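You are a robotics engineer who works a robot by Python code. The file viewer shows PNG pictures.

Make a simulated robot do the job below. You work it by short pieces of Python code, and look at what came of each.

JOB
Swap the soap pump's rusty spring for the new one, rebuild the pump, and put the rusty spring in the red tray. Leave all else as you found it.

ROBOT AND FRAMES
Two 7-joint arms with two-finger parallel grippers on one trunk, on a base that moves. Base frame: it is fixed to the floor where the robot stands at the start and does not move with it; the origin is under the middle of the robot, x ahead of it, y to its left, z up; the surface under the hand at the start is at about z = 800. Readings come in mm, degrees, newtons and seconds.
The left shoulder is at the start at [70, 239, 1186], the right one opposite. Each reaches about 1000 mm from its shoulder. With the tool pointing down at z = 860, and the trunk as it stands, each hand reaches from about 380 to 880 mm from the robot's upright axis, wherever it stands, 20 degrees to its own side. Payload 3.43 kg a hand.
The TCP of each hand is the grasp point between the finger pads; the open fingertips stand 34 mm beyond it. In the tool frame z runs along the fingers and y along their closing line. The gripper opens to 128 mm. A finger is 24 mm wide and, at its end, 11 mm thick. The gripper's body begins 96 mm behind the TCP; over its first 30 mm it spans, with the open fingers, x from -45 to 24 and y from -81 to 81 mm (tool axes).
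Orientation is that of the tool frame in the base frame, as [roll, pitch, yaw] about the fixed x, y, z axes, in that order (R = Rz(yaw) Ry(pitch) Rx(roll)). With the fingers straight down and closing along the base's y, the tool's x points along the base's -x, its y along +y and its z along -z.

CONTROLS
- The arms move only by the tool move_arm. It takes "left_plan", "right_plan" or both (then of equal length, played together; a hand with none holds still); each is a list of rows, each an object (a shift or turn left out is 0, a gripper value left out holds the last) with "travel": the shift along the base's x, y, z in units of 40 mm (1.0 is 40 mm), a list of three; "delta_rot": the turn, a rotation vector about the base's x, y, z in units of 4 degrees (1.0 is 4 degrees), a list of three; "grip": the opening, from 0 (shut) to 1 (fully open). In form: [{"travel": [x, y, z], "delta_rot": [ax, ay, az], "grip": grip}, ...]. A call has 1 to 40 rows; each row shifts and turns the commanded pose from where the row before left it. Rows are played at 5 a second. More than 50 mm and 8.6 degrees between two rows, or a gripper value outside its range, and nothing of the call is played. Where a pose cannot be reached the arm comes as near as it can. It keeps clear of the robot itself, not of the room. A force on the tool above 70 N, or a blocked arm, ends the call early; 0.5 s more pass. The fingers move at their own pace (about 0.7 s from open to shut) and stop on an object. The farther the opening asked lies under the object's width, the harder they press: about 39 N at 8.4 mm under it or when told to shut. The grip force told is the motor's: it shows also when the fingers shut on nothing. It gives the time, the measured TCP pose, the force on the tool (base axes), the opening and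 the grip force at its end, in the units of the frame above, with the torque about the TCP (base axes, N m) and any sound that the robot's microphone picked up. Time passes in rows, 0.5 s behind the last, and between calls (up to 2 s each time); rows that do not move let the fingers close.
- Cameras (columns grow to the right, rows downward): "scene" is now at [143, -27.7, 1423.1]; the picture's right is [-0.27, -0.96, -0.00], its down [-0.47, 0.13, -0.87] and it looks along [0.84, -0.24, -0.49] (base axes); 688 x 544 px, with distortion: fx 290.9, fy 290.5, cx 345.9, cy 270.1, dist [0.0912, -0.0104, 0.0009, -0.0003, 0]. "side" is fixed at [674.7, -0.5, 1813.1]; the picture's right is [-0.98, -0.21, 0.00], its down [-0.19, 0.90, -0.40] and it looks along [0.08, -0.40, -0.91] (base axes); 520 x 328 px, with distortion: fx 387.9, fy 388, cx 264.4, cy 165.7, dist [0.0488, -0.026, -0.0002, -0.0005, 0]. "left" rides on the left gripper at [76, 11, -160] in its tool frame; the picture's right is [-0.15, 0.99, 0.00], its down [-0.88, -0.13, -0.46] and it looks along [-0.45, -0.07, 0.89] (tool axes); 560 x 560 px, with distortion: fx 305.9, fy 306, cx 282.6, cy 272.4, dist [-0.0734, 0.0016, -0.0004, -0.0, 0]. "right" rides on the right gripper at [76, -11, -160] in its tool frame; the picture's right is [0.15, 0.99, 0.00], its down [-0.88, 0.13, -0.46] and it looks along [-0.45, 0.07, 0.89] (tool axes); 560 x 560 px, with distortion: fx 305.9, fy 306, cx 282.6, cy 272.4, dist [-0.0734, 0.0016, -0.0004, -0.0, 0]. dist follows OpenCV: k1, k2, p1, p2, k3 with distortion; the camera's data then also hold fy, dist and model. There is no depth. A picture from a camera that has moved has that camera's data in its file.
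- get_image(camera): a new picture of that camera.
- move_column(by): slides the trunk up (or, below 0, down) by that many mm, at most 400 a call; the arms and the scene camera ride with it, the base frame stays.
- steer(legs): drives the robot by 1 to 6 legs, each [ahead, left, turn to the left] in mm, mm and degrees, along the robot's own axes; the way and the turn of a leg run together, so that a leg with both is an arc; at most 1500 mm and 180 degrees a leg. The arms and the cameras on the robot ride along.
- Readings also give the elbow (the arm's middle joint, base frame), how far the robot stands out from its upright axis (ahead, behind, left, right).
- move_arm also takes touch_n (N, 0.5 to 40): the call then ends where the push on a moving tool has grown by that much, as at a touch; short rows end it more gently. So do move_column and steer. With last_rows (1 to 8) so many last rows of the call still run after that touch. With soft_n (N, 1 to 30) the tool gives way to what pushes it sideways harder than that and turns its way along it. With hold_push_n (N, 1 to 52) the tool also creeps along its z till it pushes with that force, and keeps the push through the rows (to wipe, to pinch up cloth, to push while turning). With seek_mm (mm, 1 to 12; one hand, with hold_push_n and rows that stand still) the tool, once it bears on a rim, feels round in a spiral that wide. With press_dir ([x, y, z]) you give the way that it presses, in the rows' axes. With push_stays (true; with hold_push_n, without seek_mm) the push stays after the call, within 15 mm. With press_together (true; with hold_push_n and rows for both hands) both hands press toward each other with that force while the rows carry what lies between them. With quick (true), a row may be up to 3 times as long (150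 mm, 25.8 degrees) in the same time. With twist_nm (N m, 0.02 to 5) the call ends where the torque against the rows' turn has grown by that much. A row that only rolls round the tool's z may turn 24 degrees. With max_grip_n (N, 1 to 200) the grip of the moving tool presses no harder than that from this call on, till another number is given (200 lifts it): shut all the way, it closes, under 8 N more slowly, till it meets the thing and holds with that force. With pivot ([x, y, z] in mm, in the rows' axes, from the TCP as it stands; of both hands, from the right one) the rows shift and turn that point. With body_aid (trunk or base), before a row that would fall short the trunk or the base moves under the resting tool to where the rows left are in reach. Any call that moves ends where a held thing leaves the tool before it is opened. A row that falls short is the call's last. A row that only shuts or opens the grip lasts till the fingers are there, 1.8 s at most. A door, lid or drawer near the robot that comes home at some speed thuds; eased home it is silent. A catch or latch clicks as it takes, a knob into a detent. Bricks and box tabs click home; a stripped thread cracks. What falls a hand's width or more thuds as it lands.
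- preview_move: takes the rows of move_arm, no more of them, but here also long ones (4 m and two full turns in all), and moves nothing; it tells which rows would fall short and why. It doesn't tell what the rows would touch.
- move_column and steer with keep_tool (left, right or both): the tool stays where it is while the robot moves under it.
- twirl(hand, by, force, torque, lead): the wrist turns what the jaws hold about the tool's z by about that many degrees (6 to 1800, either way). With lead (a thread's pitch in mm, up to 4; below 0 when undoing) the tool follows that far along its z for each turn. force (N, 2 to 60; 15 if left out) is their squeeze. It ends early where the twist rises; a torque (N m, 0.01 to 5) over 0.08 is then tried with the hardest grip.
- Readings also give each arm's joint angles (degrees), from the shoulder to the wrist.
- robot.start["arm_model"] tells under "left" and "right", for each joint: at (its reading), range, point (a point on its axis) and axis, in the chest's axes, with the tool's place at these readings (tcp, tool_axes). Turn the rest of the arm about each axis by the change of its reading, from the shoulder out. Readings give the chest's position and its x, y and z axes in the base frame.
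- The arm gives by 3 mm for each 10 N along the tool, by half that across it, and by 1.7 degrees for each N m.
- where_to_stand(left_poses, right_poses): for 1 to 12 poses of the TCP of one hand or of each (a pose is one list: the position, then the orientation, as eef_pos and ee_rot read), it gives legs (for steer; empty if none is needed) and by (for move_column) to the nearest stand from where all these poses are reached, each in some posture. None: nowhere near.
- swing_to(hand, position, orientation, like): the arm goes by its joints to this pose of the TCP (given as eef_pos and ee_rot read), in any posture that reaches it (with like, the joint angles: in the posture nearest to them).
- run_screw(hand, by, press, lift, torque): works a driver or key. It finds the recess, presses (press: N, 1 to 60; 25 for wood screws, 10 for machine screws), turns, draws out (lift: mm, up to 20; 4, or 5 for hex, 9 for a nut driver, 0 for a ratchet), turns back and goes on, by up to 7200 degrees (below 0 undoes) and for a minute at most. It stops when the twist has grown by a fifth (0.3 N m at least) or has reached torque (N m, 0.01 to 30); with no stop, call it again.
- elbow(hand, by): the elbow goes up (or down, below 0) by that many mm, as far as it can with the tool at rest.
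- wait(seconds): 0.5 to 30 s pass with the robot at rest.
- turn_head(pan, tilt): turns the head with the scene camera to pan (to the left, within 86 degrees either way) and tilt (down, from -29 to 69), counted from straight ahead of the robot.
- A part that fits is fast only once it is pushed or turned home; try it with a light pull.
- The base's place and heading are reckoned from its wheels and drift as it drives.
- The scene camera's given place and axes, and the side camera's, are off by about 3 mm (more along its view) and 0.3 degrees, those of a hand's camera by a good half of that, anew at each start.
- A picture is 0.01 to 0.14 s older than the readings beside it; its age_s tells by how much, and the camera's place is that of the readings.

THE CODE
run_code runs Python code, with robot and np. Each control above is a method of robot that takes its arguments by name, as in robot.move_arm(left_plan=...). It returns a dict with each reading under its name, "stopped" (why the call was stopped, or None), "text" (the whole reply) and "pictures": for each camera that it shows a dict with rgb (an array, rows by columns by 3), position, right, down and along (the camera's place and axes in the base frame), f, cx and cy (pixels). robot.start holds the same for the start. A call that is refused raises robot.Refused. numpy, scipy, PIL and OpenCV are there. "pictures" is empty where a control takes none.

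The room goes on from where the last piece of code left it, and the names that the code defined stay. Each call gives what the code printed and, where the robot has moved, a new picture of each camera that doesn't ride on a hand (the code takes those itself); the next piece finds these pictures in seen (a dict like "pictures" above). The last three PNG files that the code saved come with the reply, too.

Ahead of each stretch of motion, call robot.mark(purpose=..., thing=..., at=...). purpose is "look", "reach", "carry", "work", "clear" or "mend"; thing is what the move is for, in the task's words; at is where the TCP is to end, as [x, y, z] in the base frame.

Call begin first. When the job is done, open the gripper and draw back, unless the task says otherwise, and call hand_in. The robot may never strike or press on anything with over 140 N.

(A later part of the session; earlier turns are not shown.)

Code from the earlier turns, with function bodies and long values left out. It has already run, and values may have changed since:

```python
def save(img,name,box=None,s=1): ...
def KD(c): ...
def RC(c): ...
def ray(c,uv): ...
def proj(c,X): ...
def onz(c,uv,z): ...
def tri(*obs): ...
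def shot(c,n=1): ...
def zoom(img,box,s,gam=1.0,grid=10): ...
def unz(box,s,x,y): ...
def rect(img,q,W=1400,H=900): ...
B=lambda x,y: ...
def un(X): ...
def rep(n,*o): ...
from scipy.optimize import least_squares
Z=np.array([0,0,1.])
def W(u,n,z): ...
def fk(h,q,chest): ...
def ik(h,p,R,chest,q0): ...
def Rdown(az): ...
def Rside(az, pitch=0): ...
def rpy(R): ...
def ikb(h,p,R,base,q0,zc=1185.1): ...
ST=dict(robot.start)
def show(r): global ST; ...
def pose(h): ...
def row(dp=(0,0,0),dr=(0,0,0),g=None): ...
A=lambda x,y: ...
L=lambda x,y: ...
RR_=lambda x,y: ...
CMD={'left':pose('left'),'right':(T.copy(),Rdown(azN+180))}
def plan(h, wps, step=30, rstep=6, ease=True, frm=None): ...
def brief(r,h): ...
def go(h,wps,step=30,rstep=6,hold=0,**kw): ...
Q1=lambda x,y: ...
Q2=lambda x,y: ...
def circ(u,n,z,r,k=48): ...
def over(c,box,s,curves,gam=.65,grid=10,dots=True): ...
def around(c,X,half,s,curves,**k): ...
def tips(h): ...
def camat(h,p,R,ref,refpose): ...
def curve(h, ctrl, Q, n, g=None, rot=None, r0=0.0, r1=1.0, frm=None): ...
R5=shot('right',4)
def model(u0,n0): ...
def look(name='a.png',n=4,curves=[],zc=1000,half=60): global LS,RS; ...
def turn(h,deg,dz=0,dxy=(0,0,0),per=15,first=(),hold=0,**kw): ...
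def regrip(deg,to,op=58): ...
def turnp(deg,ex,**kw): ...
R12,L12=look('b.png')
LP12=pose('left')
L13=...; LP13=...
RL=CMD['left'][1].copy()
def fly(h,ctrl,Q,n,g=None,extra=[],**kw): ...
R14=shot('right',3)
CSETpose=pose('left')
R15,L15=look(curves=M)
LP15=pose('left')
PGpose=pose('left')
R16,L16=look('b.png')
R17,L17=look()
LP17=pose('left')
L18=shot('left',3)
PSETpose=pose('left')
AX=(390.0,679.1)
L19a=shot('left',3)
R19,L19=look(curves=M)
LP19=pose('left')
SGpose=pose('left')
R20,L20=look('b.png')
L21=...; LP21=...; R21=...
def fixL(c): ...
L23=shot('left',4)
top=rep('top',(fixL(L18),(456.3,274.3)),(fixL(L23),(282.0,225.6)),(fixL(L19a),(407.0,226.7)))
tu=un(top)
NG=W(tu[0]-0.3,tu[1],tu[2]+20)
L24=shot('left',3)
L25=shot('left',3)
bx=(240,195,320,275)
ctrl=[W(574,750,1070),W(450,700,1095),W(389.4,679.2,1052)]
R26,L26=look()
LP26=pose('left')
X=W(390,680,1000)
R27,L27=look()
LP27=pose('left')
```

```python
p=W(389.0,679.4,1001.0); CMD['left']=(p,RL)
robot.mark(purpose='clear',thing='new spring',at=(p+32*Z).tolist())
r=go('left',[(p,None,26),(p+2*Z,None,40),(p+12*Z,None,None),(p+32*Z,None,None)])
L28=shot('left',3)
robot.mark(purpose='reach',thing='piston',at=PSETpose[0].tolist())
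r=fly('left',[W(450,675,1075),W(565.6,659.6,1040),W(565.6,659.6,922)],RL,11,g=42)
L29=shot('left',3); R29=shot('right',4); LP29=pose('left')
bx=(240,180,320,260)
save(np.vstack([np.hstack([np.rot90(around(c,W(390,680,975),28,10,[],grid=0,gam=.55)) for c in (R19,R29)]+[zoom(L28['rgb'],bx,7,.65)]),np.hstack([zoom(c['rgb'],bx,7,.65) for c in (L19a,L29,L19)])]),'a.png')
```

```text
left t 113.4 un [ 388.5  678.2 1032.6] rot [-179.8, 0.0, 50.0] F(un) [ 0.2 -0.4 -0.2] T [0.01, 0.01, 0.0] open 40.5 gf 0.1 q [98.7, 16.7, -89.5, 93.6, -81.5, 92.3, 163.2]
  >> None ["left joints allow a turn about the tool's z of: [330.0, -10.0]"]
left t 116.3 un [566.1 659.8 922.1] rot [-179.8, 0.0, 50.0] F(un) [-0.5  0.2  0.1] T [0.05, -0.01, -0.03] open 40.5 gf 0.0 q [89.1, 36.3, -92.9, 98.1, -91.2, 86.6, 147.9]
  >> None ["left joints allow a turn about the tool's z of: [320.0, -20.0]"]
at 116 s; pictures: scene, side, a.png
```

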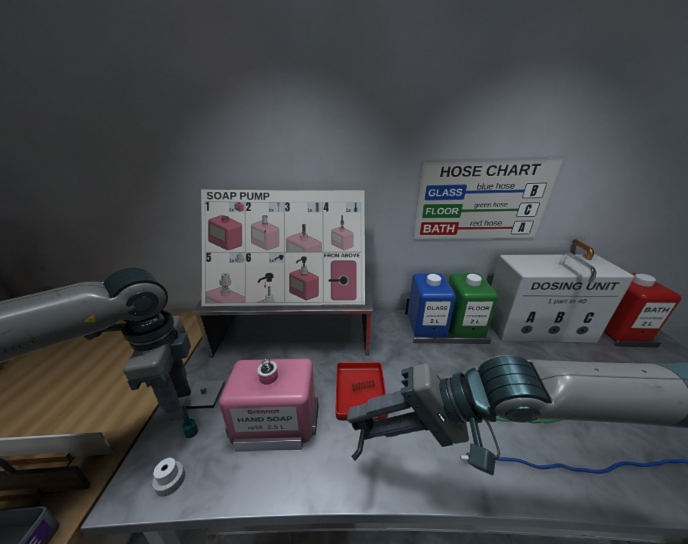

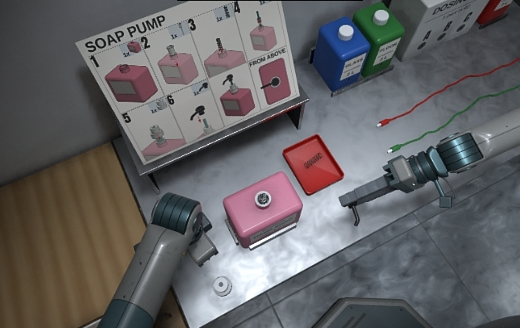

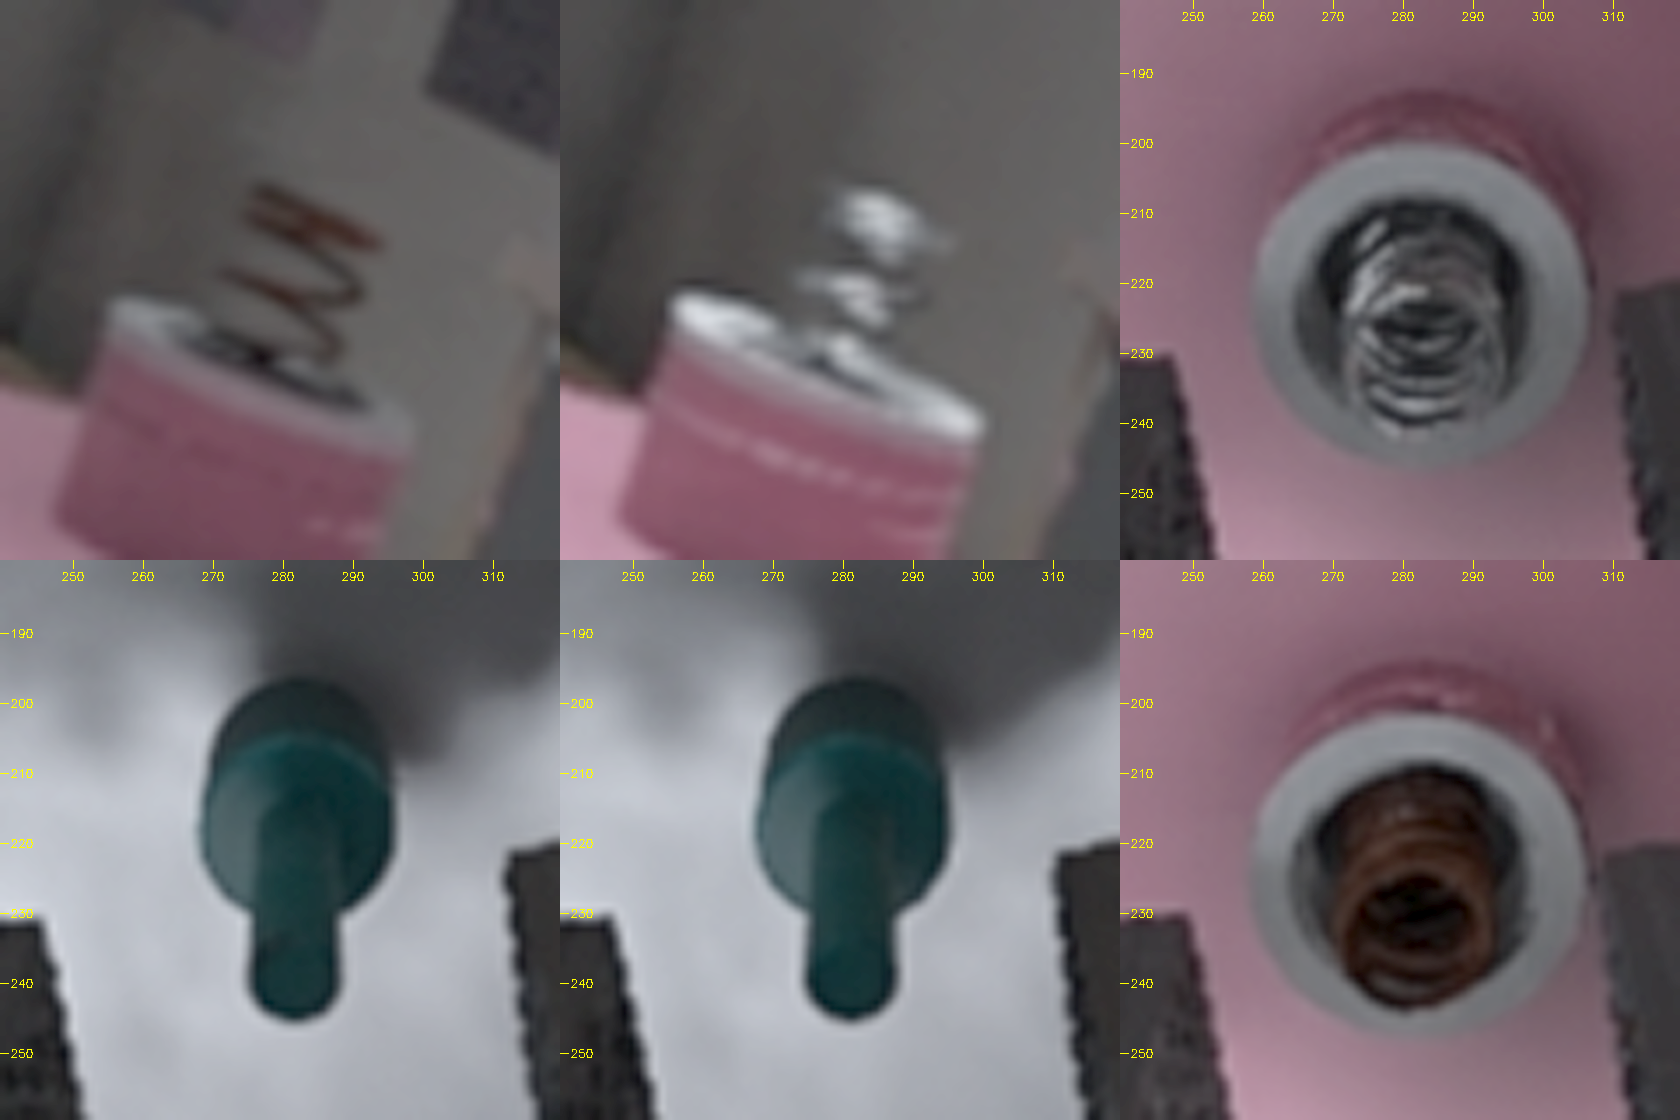

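```python
p=W(565.4,659.3,846.5)
r=go('left',[(p,None,36),(p,None,0)],step=16,hold=5,max_grip_n=20)
L30=shot('left',3); LP30=pose('left')
if 20<ST['left_opening']<26:
    robot.mark(purpose='carry',thing='piston',at=W(*AX,1003.5).tolist())
    ctrl=[W(565.4,659.3,1020),W(550,662,1075),W(420,676,1065),W(390.2,679.0,1037)]
    print([un(x).round().tolist() for x in curve('left',ctrl,RL,16)[2]])
    r=fly('left',ctrl,RL,16)
    R31,L31=look(); LP31=pose('left')
    bx=(240,190,320,310)
    save(np.hstack([zoom(c['rgb'],bx,6,.65) for c in (L16,L17,L31)]),'b.png')
```

```text
left t 119.7 un [564.5 660.  845.6] rot [-179.7, 0.0, 50.1] F(un) [ 0.1 -0.7  0.1] T [0.01, -0.02, 0.03] open 23.3 gf 18.8 q [83.6, 35.3, -96.4, 96.0, -96.3, 80.6, 147.6]
  >> None ['left_mean force: [-0.17, -0.12, -0.12]', 'right_mean force: [-0.03, -0.23, -0.37]', "left joints allow a turn about the tool's z of: [320.0, -20.0]"]
[[565.0, 659.0, 846.0], [565.0, 659.0, 866.0], [565.0, 659.0, 893.0], [563.0, 660.0, 923.0], [560.0, 660.0, 954.0], [554.0, 661.0, 983.0], [544.0, 662.0, 1008.0], [530.0, 664.0, 1028.0], [512.0, 666.0, 1042.0], [492.0, 668.0, 1051.0], [470.0, 670.0, 1055.0], [448.0, 673.0, 1056.0], [429.0, 675.0, 1053.0], [413.0, 677.0, 1049.0], [402.0, 678.0, 1044.0], [394.0, 679.0, 1040.0], [390.0, 679.0, 1037.0]]
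left t 123.4 un [ 390.   679.  1036.5] rot [-179.7, -0.1, 50.1] F(un) [-0.3 -1.  -0.6] T [0.03, 0.0, 0.01] open 23.3 gf 19.0 q [98.6, 16.8, -88.7, 93.4, -81.5, 93.3, 163.0]
  >> None ["left joints allow a turn about the tool's z of: [330.0, -10.0]"]
at 123 s; pictures: scene, side, a.png, b.png
```

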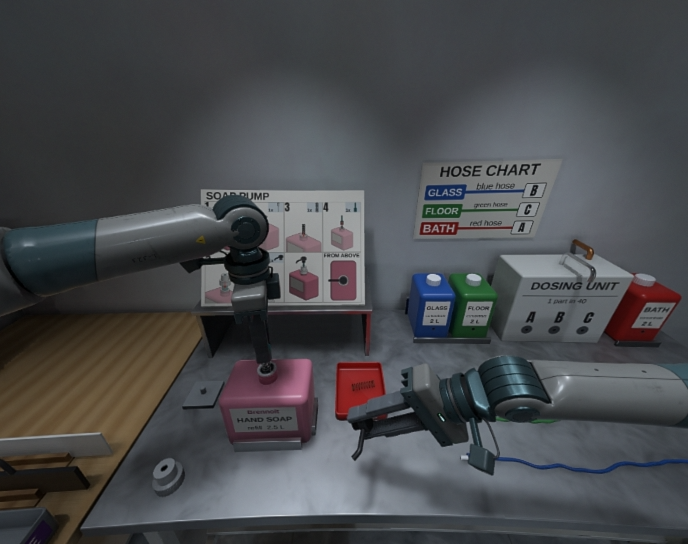

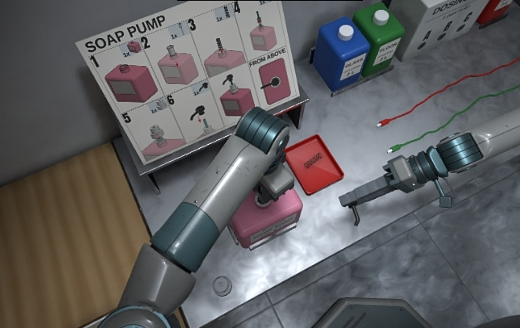

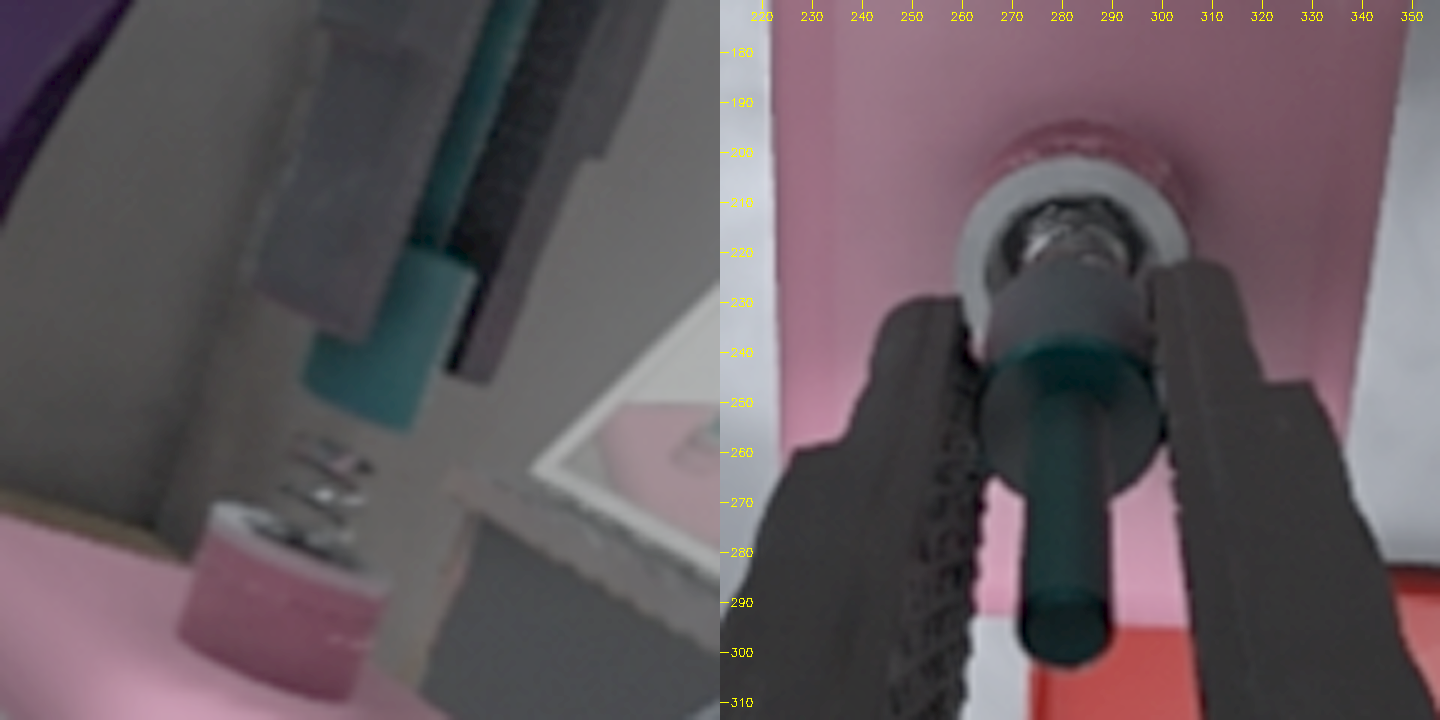

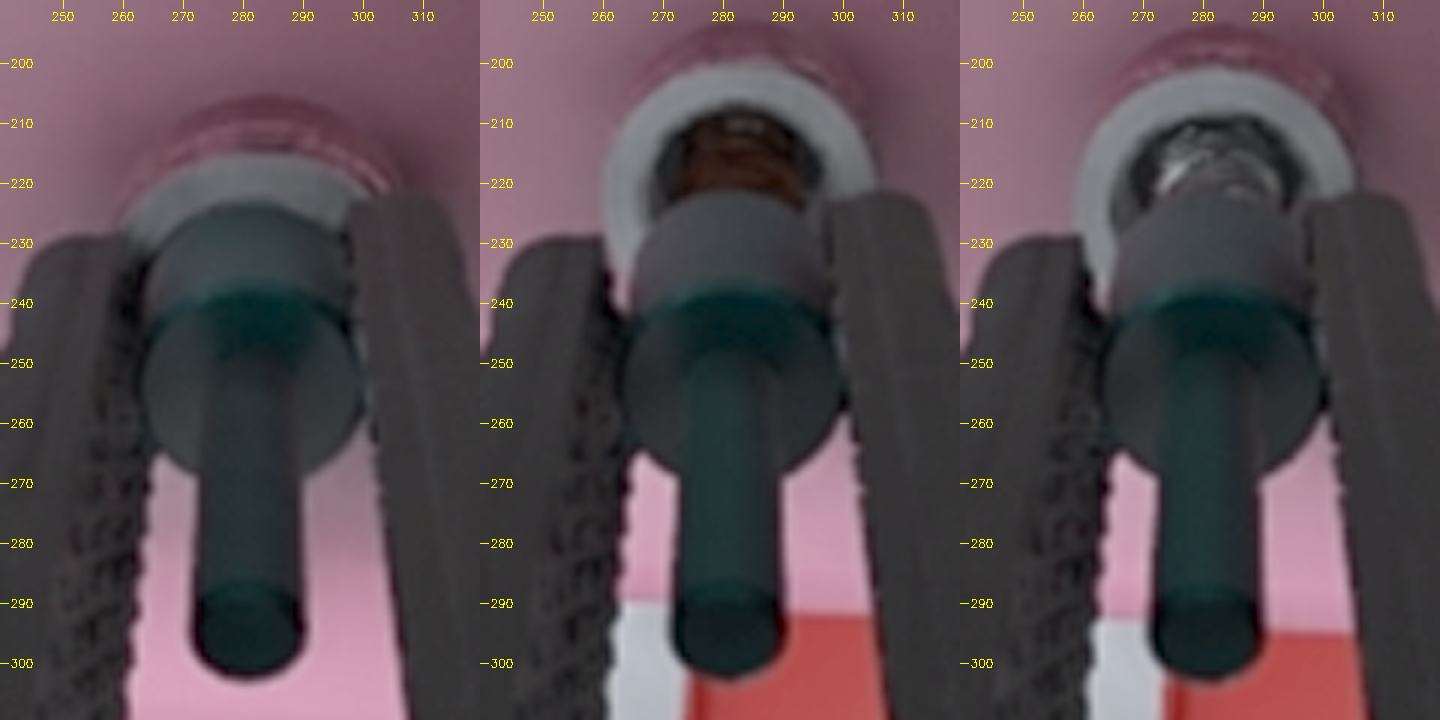

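```python
from scipy.ndimage import map_coordinates, gaussian_filter1d
def fitflange(c,tp,z=964.5,r0=18.3,span=75,r=None):
    c=fixL(c); img=c['rgb'].astype(float); G=img[...,1]
    p,R=tp; cen=W(390,679.3,z); pts=[]
    for a in np.radians(np.linspace(-span,span,31)):
        d=R[:,0]*np.cos(a)+R[:,1]*np.sin(a); d[2]=0
        rs=np.linspace(r0-3,r0+3,61); uv=proj(c,cen+rs[:,None]*d)
        v=map_coordinates(G,[uv[:,1],uv[:,0]],order=3); g=gaussian_filter1d(v,3,order=1)
        pts.append(cen+rs[np.argmin(g)]*d)
    pts=np.array(pts)
    s=least_squares(lambda x:np.linalg.norm(pts[:,:2]-x[:2],axis=1)-(x[2] if r is None else r),[cen[0],cen[1],r0],loss='soft_l1',f_scale=.2)
    X=np.array([s.x[0],s.x[1],z]); return un(X),(R.T@(X-p)).round(2),round(s.x[2],2),round(np.std(s.fun),2)
for nm,c,tp,sp in [('L12',L12,LP12,45),('L13',L13,LP13,85),('L15',L15,LP15,90),('L16',L16,PGpose,45),('L17',L17,LP17,75),('L19',L19,LP19,100),('L20',L20,SGpose,45),('L21',L21,LP21,90),('L26',L26,LP26,90),('L27',L27,LP27,45),('L31',L31,LP31,75)]:
    print(nm,fitflange(c,tp,span=sp,r=18.5),fitflange(c,tp,span=sp)[2])
def intool(c,tp,uv,zt):
    o,d=ray(fixL(c),uv); p,R=tp; o=R.T@(o-p); d=R.T@d; return (o+d*(zt-o[2])/d[2]).round(2)
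print('shoulder',intool(L31,LP31,(281.3,253.6),16.5),'tip',intool(L31,LP31,(280.8,294.7),-33))
def tcirc(tp,x,y,z,r,k=40): return np.array([tp[0]+tp[1]@np.array([x+r*np.cos(a),y+r*np.sin(a),z]) for a in np.linspace(0,2*np.pi,k)])
save(over(fixL(L31),(240,190,320,310),8,[tcirc(LP31,0,0,46,12),tcirc(LP31,0,0,16.5,12),tcirc(LP31,0,0,-33,4.5),tcirc(LP31,0,0,72,13),tcirc(LP31,0,0,72,18.5)]),'a.png')
```

```text
L12 (array([390.4, 680.3, 964.5]), array([-0.49,  2.45, 78.89]), np.float64(18.3), np.float64(0.64)) 18.52
L13 (array([390.9, 679.4, 964.5]), array([ -0.66,   2.34, 128.29]), np.float64(18.3), np.float64(0.22)) 18.49
L15 (array([389.7, 679.2, 964.5]), array([  0.31,  -0.87, 120.1 ]), np.float64(18.3), np.float64(0.25)) 18.52
L16 (array([390.2, 678.8, 964.5]), array([-3.00e-02,  2.70e-01,  3.88e+01]), np.float64(18.3), np.float64(0.48)) 19.92
L17 (array([389.8, 679.6, 964.5]), array([-2.380e+00,  7.000e-02,  8.059e+01]), np.float64(18.3), np.float64(0.32)) 18.42
L19 (array([390.1, 679.2, 964.5]), array([ 1.18,  0.71, 66.9 ]), np.float64(18.3), np.float64(0.53)) 18.09
L20 (array([390.2, 677.8, 964.5]), array([-0.31, -2.38, 36.7 ]), np.float64(18.3), np.float64(0.27)) 19.38
L21 (array([389.6, 679.9, 964.5]), array([-2.29, -0.56, 95.  ]), np.float64(18.3), np.float64(0.23)) 18.71
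L26 (array([389.3, 679.1, 964.5]), array([-0.45, -0.26, 87.9 ]), np.float64(18.3), np.float64(0.14)) 18.73
L27 (array([391.1, 678.2, 964.5]), array([ 1.96, -1.52, 36.7 ]), np.float64(18.3), np.float64(0.47)) 18.04
L31 (array([389.7, 679.3, 964.5]), array([-0.4,  0.6, 72. ]), np.float64(18.3), np.float64(0.1)) 18.57
shoulder [-1.37 -0.21 16.5 ] tip [ -1.36  -0.49 -33.  ]
at 123 s; pictures: a.png
```

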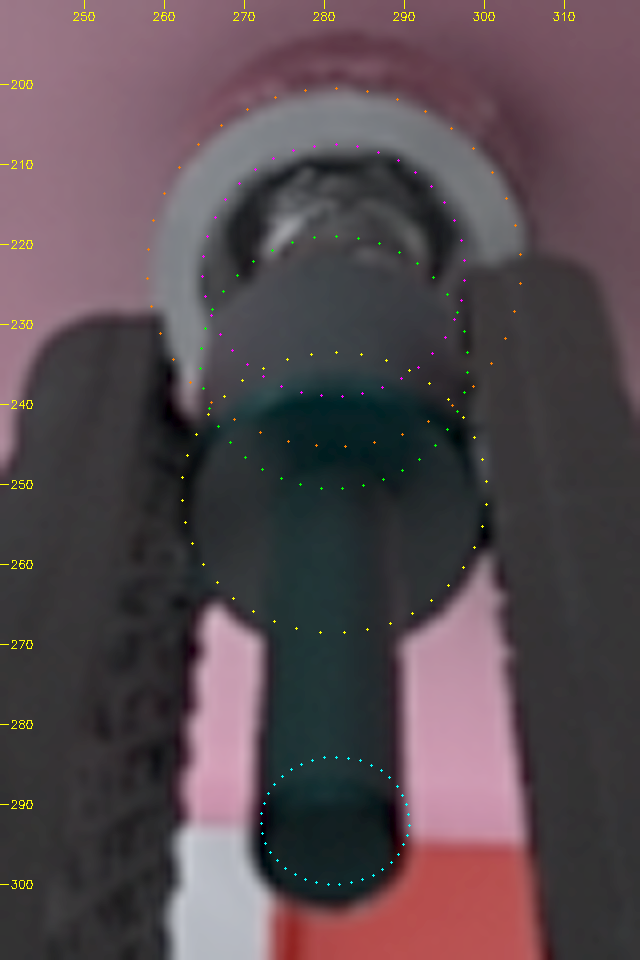

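```python
r=go('left',[(W(390.8,679.1,1028),None,None,4),(W(390.8,679.1,1014),None,None,3),(W(390.8,679.1,1000),None,None,1.5)],touch_n=3)
R32,L32=look(); LP32=pose('left')
save(np.hstack([np.rot90(around(c,W(390,680,995),45,8,[],grid=0,gam=.55)) for c in (R16,R32)]),'b.png')
```

```text
left t 128.0 un [ 390.8  678.9 1002.5] rot [-179.7, 0.0, 50.1] F(un) [-0.2  0.5  0.7] T [0.01, -0.01, -0.03] open 23.3 gf 19.2 q [96.0, 16.9, -90.2, 94.1, -84.1, 91.1, 163.3]
  >> stopped in row 20 (left hand): the force on the tool changed by as much as was asked; the commanded pose now lies on the row's line, as far along as the tool got ["left joints allow a turn about the tool's z of: [330.0, -10.0]", "stopped in row 20 (left hand): the force on the tool changed by as much as was asked; the commanded pose now lies on the row's line, as far along as the tool got"]
at 128 s; pictures: scene, side, a.png, b.png
```

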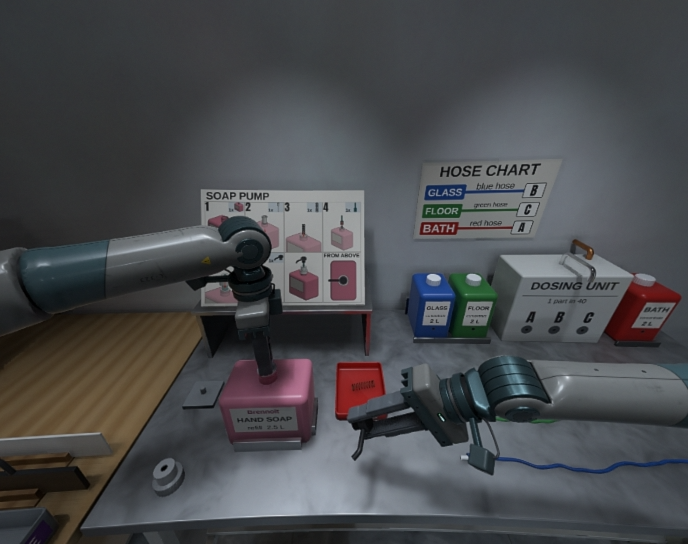

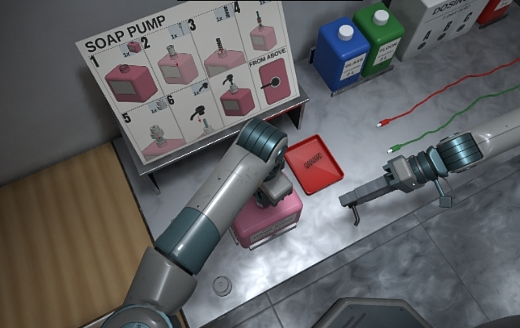

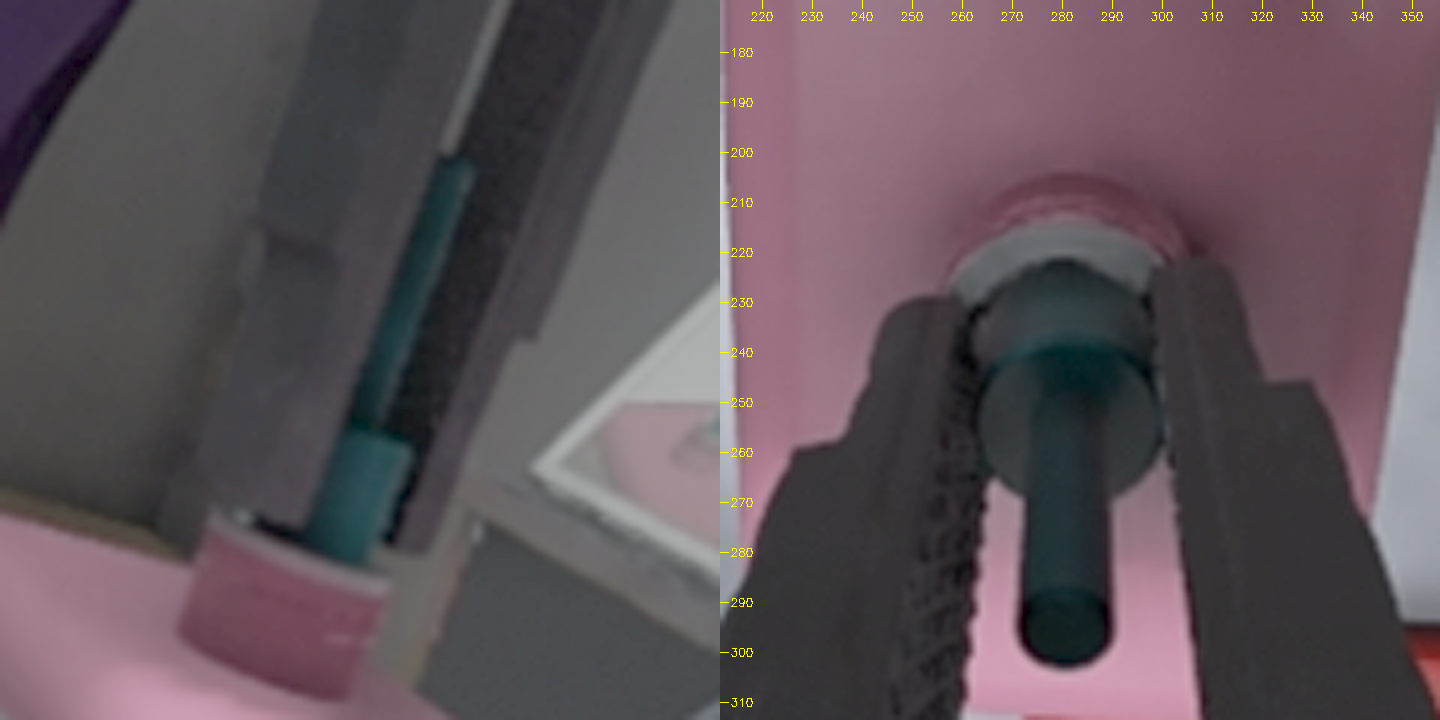

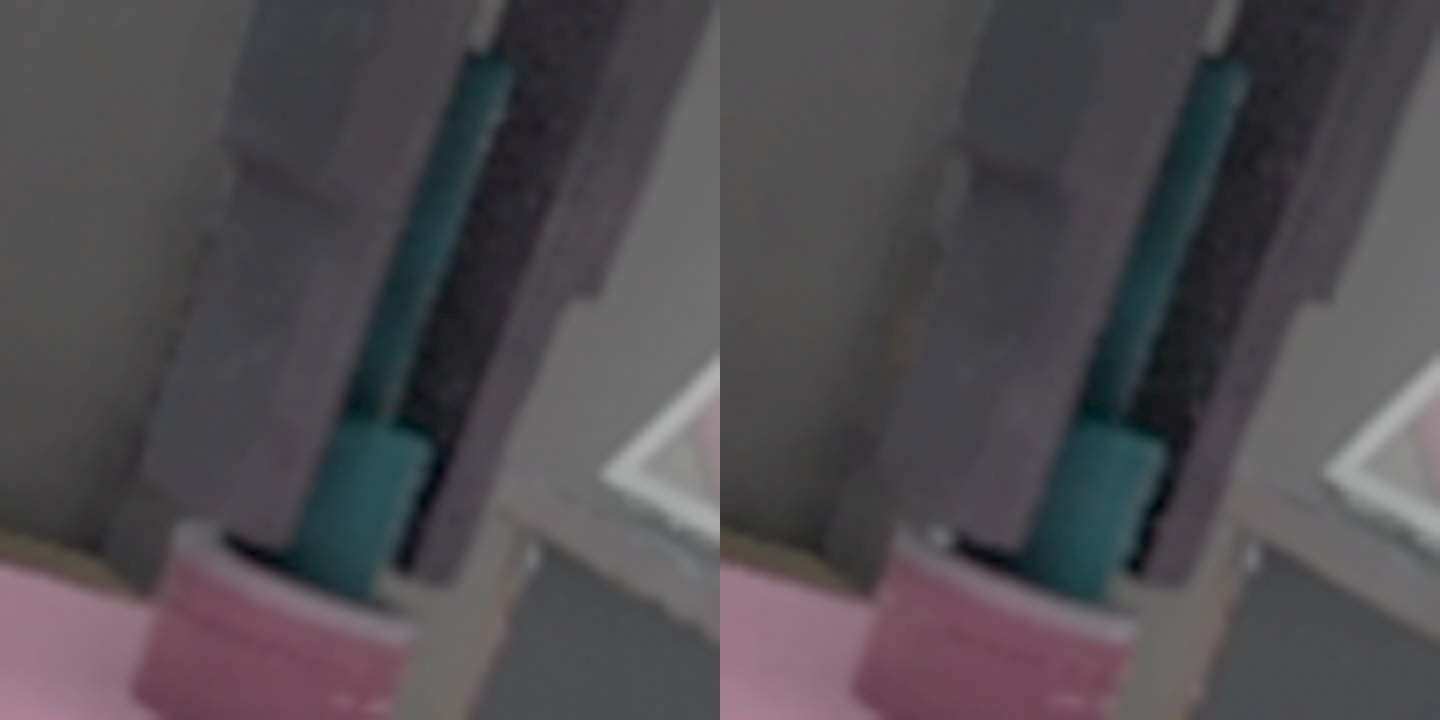

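```python
p=W(390.8,679.1,1002.5); CMD['left']=(p,RL)
robot.mark(purpose='clear',thing='piston',at=(p+78*Z).tolist())
r=go('left',[(p,None,30),(p,None,44),(p+12*Z,None,64),(p+78*Z,None,None,25)])
L33=shot('left',4); LP33=pose('left')
robot.mark(purpose='reach',thing='pump collar',at=CSETpose[0].tolist())
r=fly('left',[W(500,610,1105),W(560,570.2,1040),W(559.6,570.2,895)],RL,13)
L34=shot('left',3); LP34=pose('left'); R34=shot('right',4)
print(fitflange(L33,LP33,span=90,r=18.5))
bx=(240,175,320,255)
cc=CSETpose[0]+CSETpose[1]@np.array([-1.6,0,0]); cu=un(cc)
save(np.vstack([np.hstack([np.rot90(around(c,W(390,680,1000),40,7,[],grid=0,gam=.55)) for c in (R15,R34)]+[over(fixL(L34),bx,7,[circ(cu[0],cu[1],820,22.5),circ(cu[0],cu[1],844,16),circ(cu[0],cu[1],844,5)])]),np.hstack([zoom(c['rgb'],bx,7,.65) for c in (L15,L33,L13)])]),'a.png')
```

```text
left t 130.4 un [ 389.8  678.5 1081.9] rot [-180.0, -0.1, 50.1] F(un) [ 0.4 -0.8 -0.9] T [-0.03, 0.01, -0.03] open 64.3 gf 0.1 q [101.8, 16.4, -86.6, 91.7, -78.6, 96.3, 162.3]
  >> None ["left joints allow a turn about the tool's z of: [330.0, -10.0]"]
left t 133.5 un [560.6 569.3 896.7] rot [-180.0, -0.1, 50.1] F(un) [0.5 0.2 0.3] T [0.03, -0.01, 0.02] open 64.3 gf 0.0 q [86.5, 43.9, -93.9, 115.9, -95.3, 85.5, 158.3]
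  >> None ["left joints allow a turn about the tool's z of: [330.0, -10.0]"]
(array([390.3, 678.5, 964.5]), array([2.200e-01, 8.000e-02, 1.174e+02]), np.float64(18.3), np.float64(0.55))
at 133 s; pictures: scene, side, a.png
```

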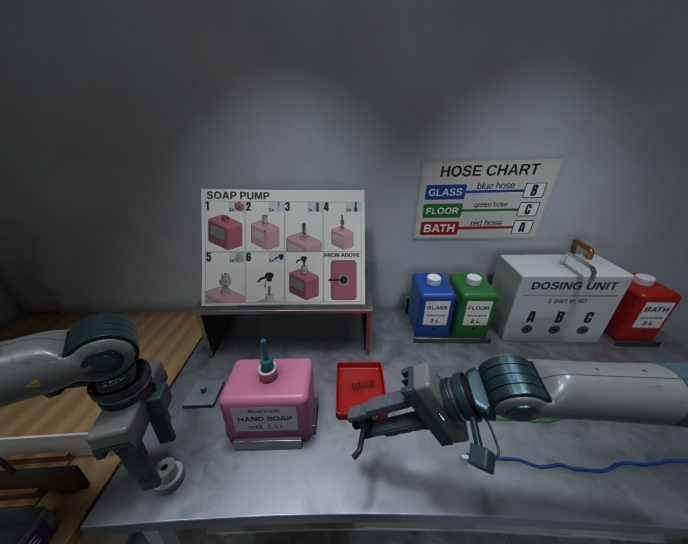

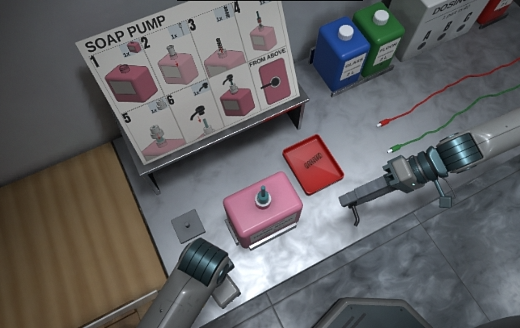

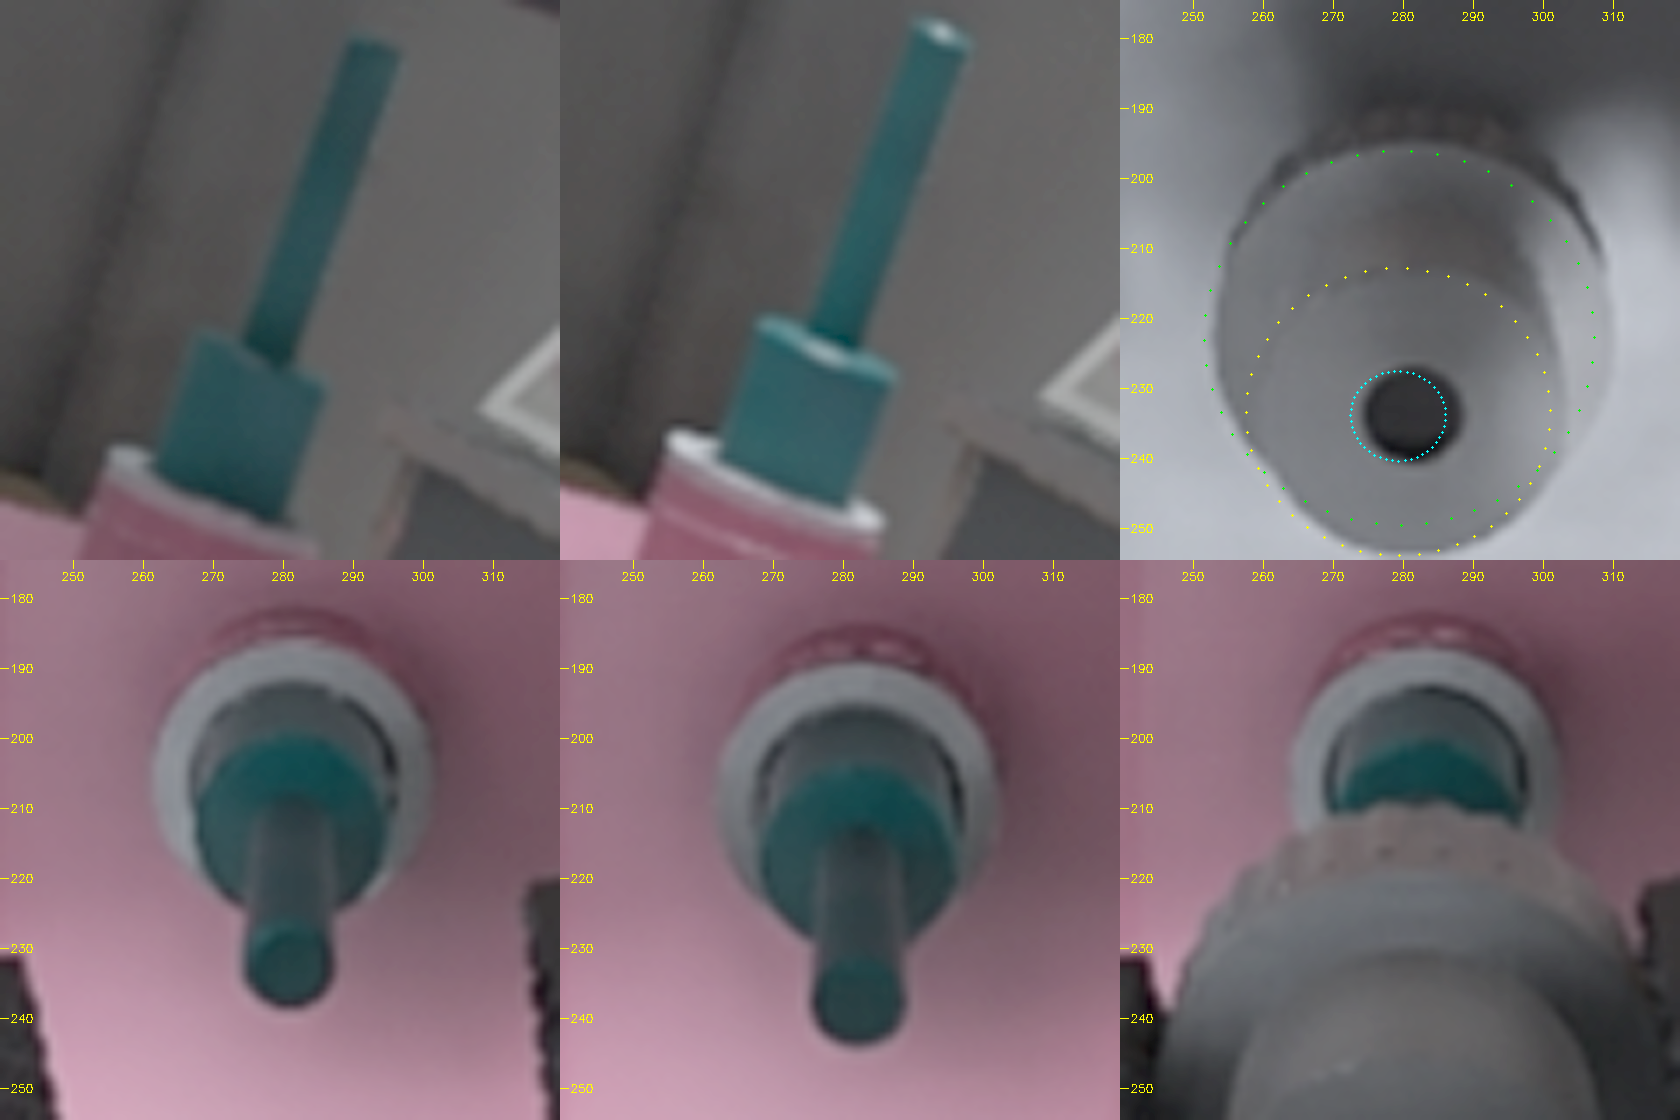

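```python
bx=(370,225,480,295)
save(np.hstack([np.rot90(zoom(c['rgb'],bx,8,.55,0)) for c in (R5,R14,R34)]),'a.png')
for c,tp,uv in [(L15,LP15,(280.9,232.4)),(L33,LP33,(282.2,237.6))]:
    print(un(onz(fixL(c),uv,1036)))
```

```text
[ 389.8  679.1 1036. ]
[ 389.7  678.6 1036. ]
at 133 s; pictures: a.png
```

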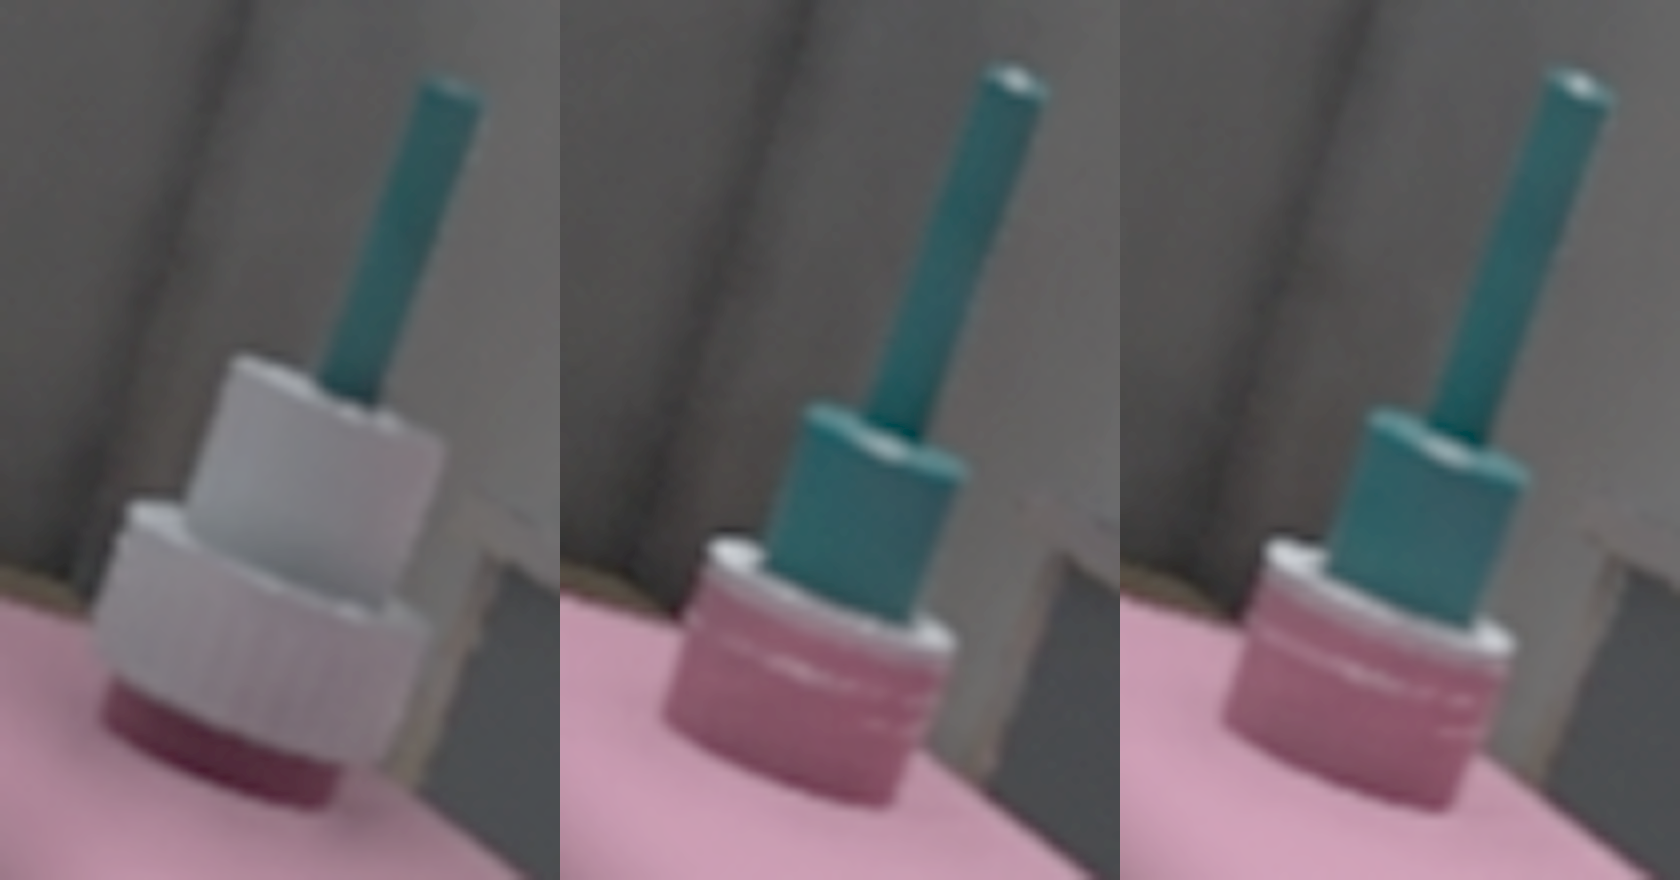

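```python
p=W(558.4,571.8,836.3)
r=go('left',[(p,None,60),(p,None,0)],step=14,hold=3,max_grip_n=200)
L35=shot('left',3); LP35=pose('left')
if 42<ST['left_opening']<48:
    robot.mark(purpose='carry',thing='pump collar',at=W(*AX,993).tolist())
    ctrl=[W(558.4,571.8,1030),W(540,585,1110),W(420,660,1110),W(390.0,679.0,1080)]
    print([un(x).round().tolist() for x in curve('left',ctrl,RL,17)[2]])
    r=fly('left',ctrl,RL,17)
    R36,L36=look(zc=1020); LP36=pose('left')
    print(fitflange(L36,LP36,span=80,r=18.5))
    bx=(240,180,320,310)
    save(np.hstack([zoom(c['rgb'],bx,6,.65) for c in (L12,L13,L36)]),'b.png')
```

```text
left t 136.1 un [558.4 572.3 837.3] rot [-179.7, -0.2, 50.0] F(un) [0.3 0.1 0. ] T [0.01, 0.0, 0.01] open 45.3 gf 38.7 q [80.8, 42.8, -95.8, 113.3, -101.0, 81.9, 157.7]
  >> None ['left_mean force: [0.21, 0.23, -0.11]', 'right_mean force: [0.18, -0.16, -0.25]', "left joints allow a turn about the tool's z of: [330.0, -10.0]"]
[[558.0, 572.0, 836.0], [558.0, 572.0, 857.0], [558.0, 572.0, 884.0], [556.0, 573.0, 917.0], [554.0, 575.0, 951.0], [548.0, 578.0, 984.0], [540.0, 584.0, 1015.0], [529.0, 591.0, 1041.0], [515.0, 600.0, 1062.0], [497.0, 611.0, 1078.0], [478.0, 623.0, 1089.0], [459.0, 636.0, 1094.0], [440.0, 648.0, 1096.0], [423.0, 658.0, 1094.0], [410.0, 666.0, 1091.0], [400.0, 673.0, 1087.0], [394.0, 677.0, 1083.0], [390.0, 679.0, 1080.0]]
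left t 140.1 un [ 389.3  679.  1081.4] rot [-179.8, -0.2, 50.0] F(un) [ 0.3 -0.8  0.2] T [0.02, 0.01, -0.02] open 45.3 gf 39.3 q [101.8, 16.2, -86.6, 91.5, -78.5, 96.3, 162.2]
  >> None ["left joints allow a turn about the tool's z of: [330.0, -10.0]"]
(array([390.1, 678.8, 964.5]), array([  0.39,   0.34, 116.9 ]), np.float64(18.3), np.float64(0.26))
at 140 s; pictures: scene, side, a.png, b.png
```

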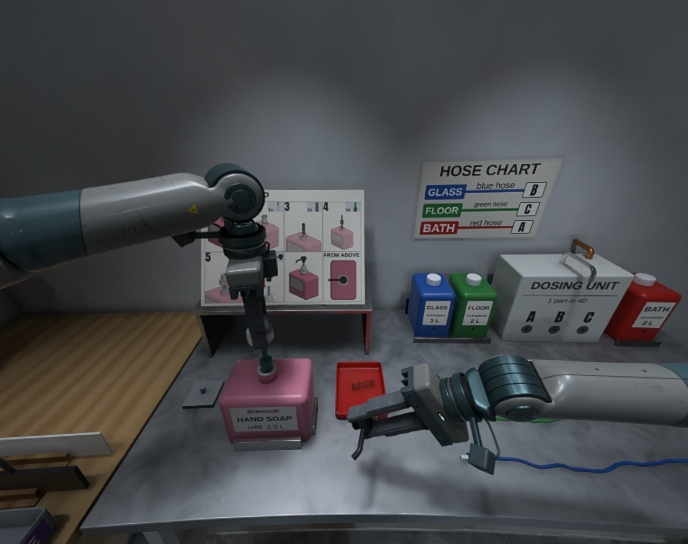

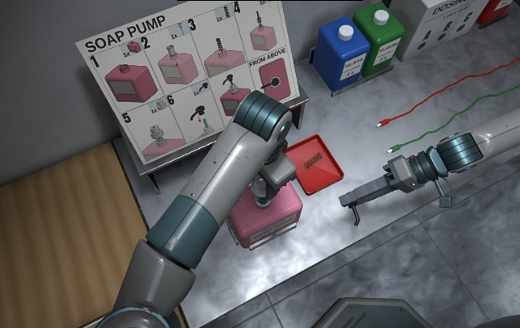

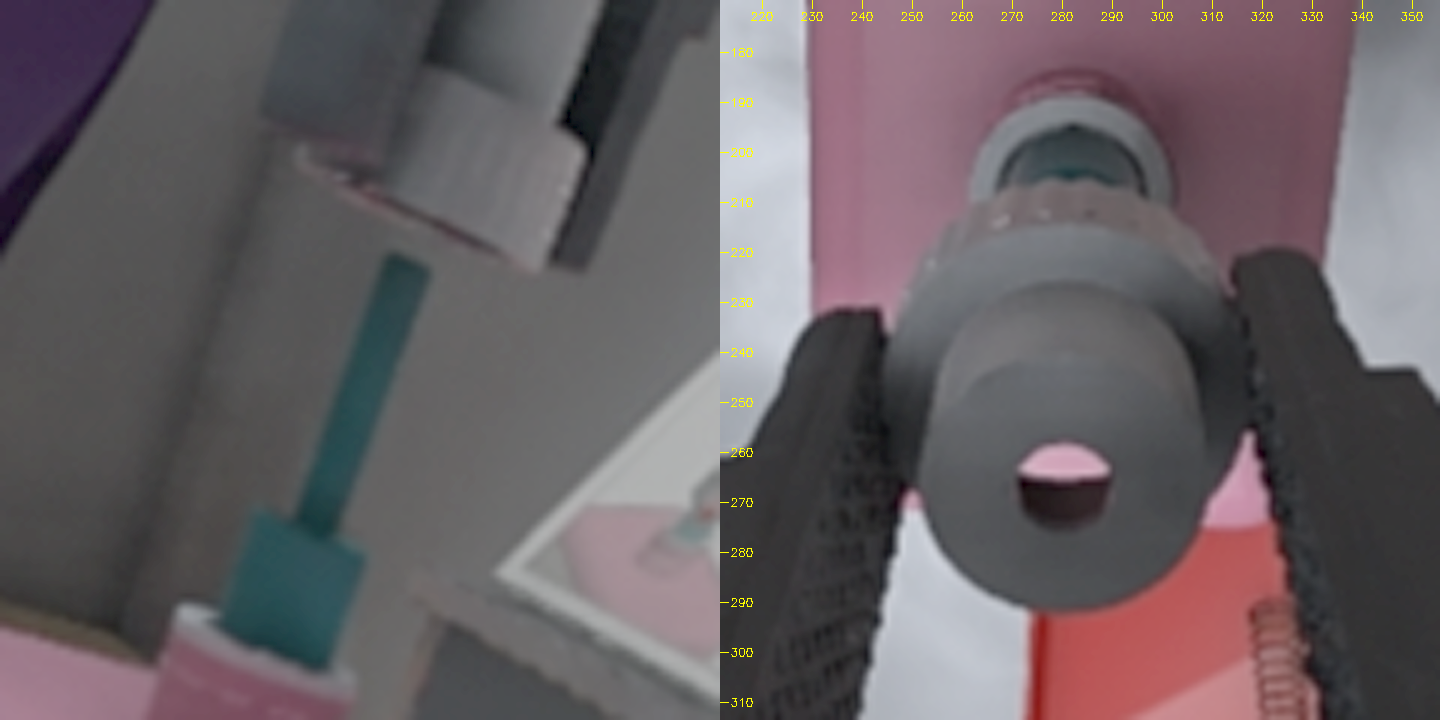

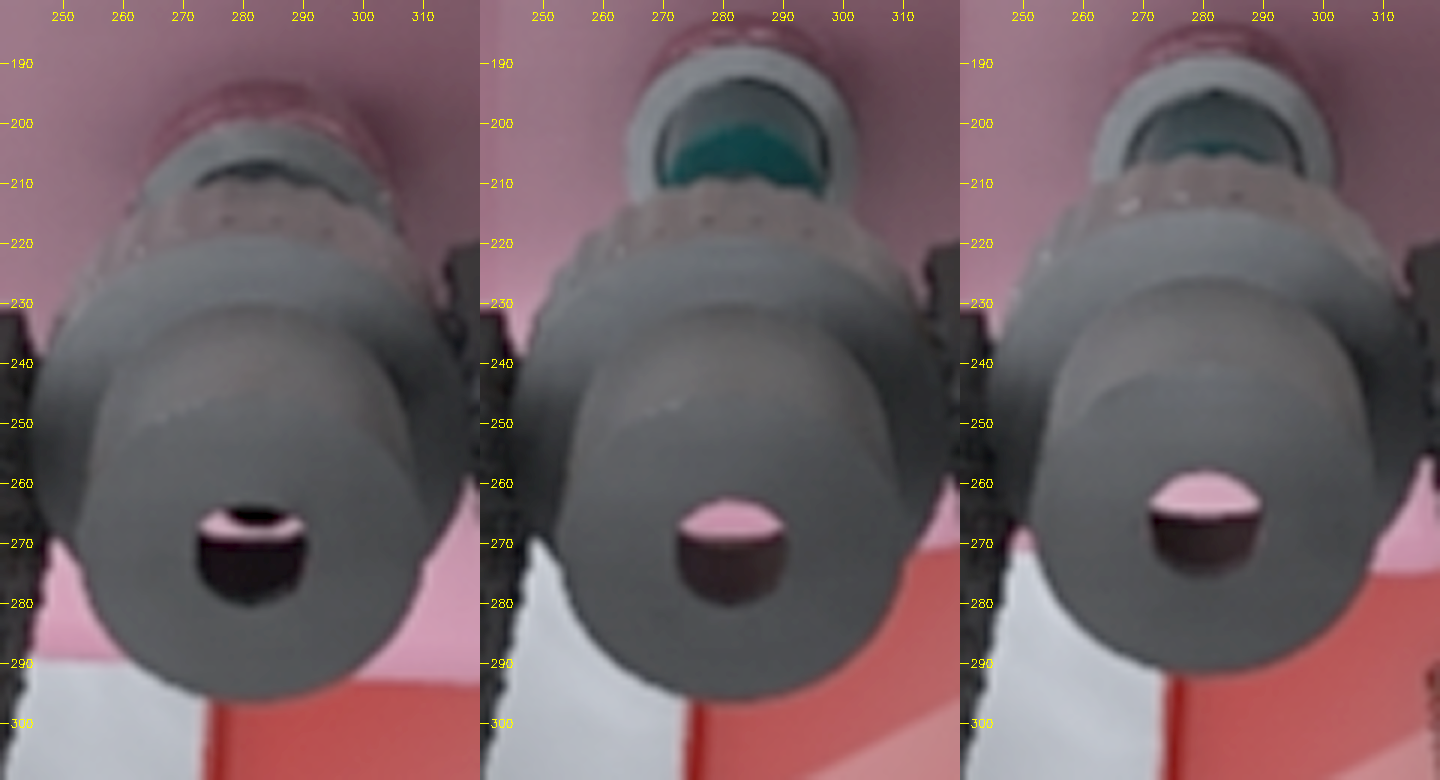

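```python
e=intool(L36,LP36,(280.3,267.0),-7.0); print('hole in tool',e, 'world',un(LP36[0]+LP36[1]@e))
d=W(389.8,678.9,0)-(LP36[0]+LP36[1]@e); d[2]=0; print(un(d))
p=CMD['left'][0]+d; pu=un(p)
r=go('left',[(W(pu[0],pu[1],1038),None,None,8),(W(pu[0],pu[1],1022),None,None,1.5)],touch_n=2.5)
R37,L37=look(); LP37=pose('left')
```

```text
hole in tool [ 2.29 -0.57 -7.  ] world [ 391.4  678.  1088.4]
[-1.6  0.9  0. ]
left t 144.7 un [ 389.   679.2 1021.9] rot [-179.8, -0.2, 50.0] F(un) [ 0.2 -1.1  0. ] T [-0.01, 0.01, 0.01] open 45.3 gf 38.7 q [97.4, 16.6, -89.2, 93.6, -82.8, 92.5, 163.2]
  >> None ["left joints allow a turn about the tool's z of: [330.0, -10.0]"]
at 145 s; pictures: scene, side, a.png
```

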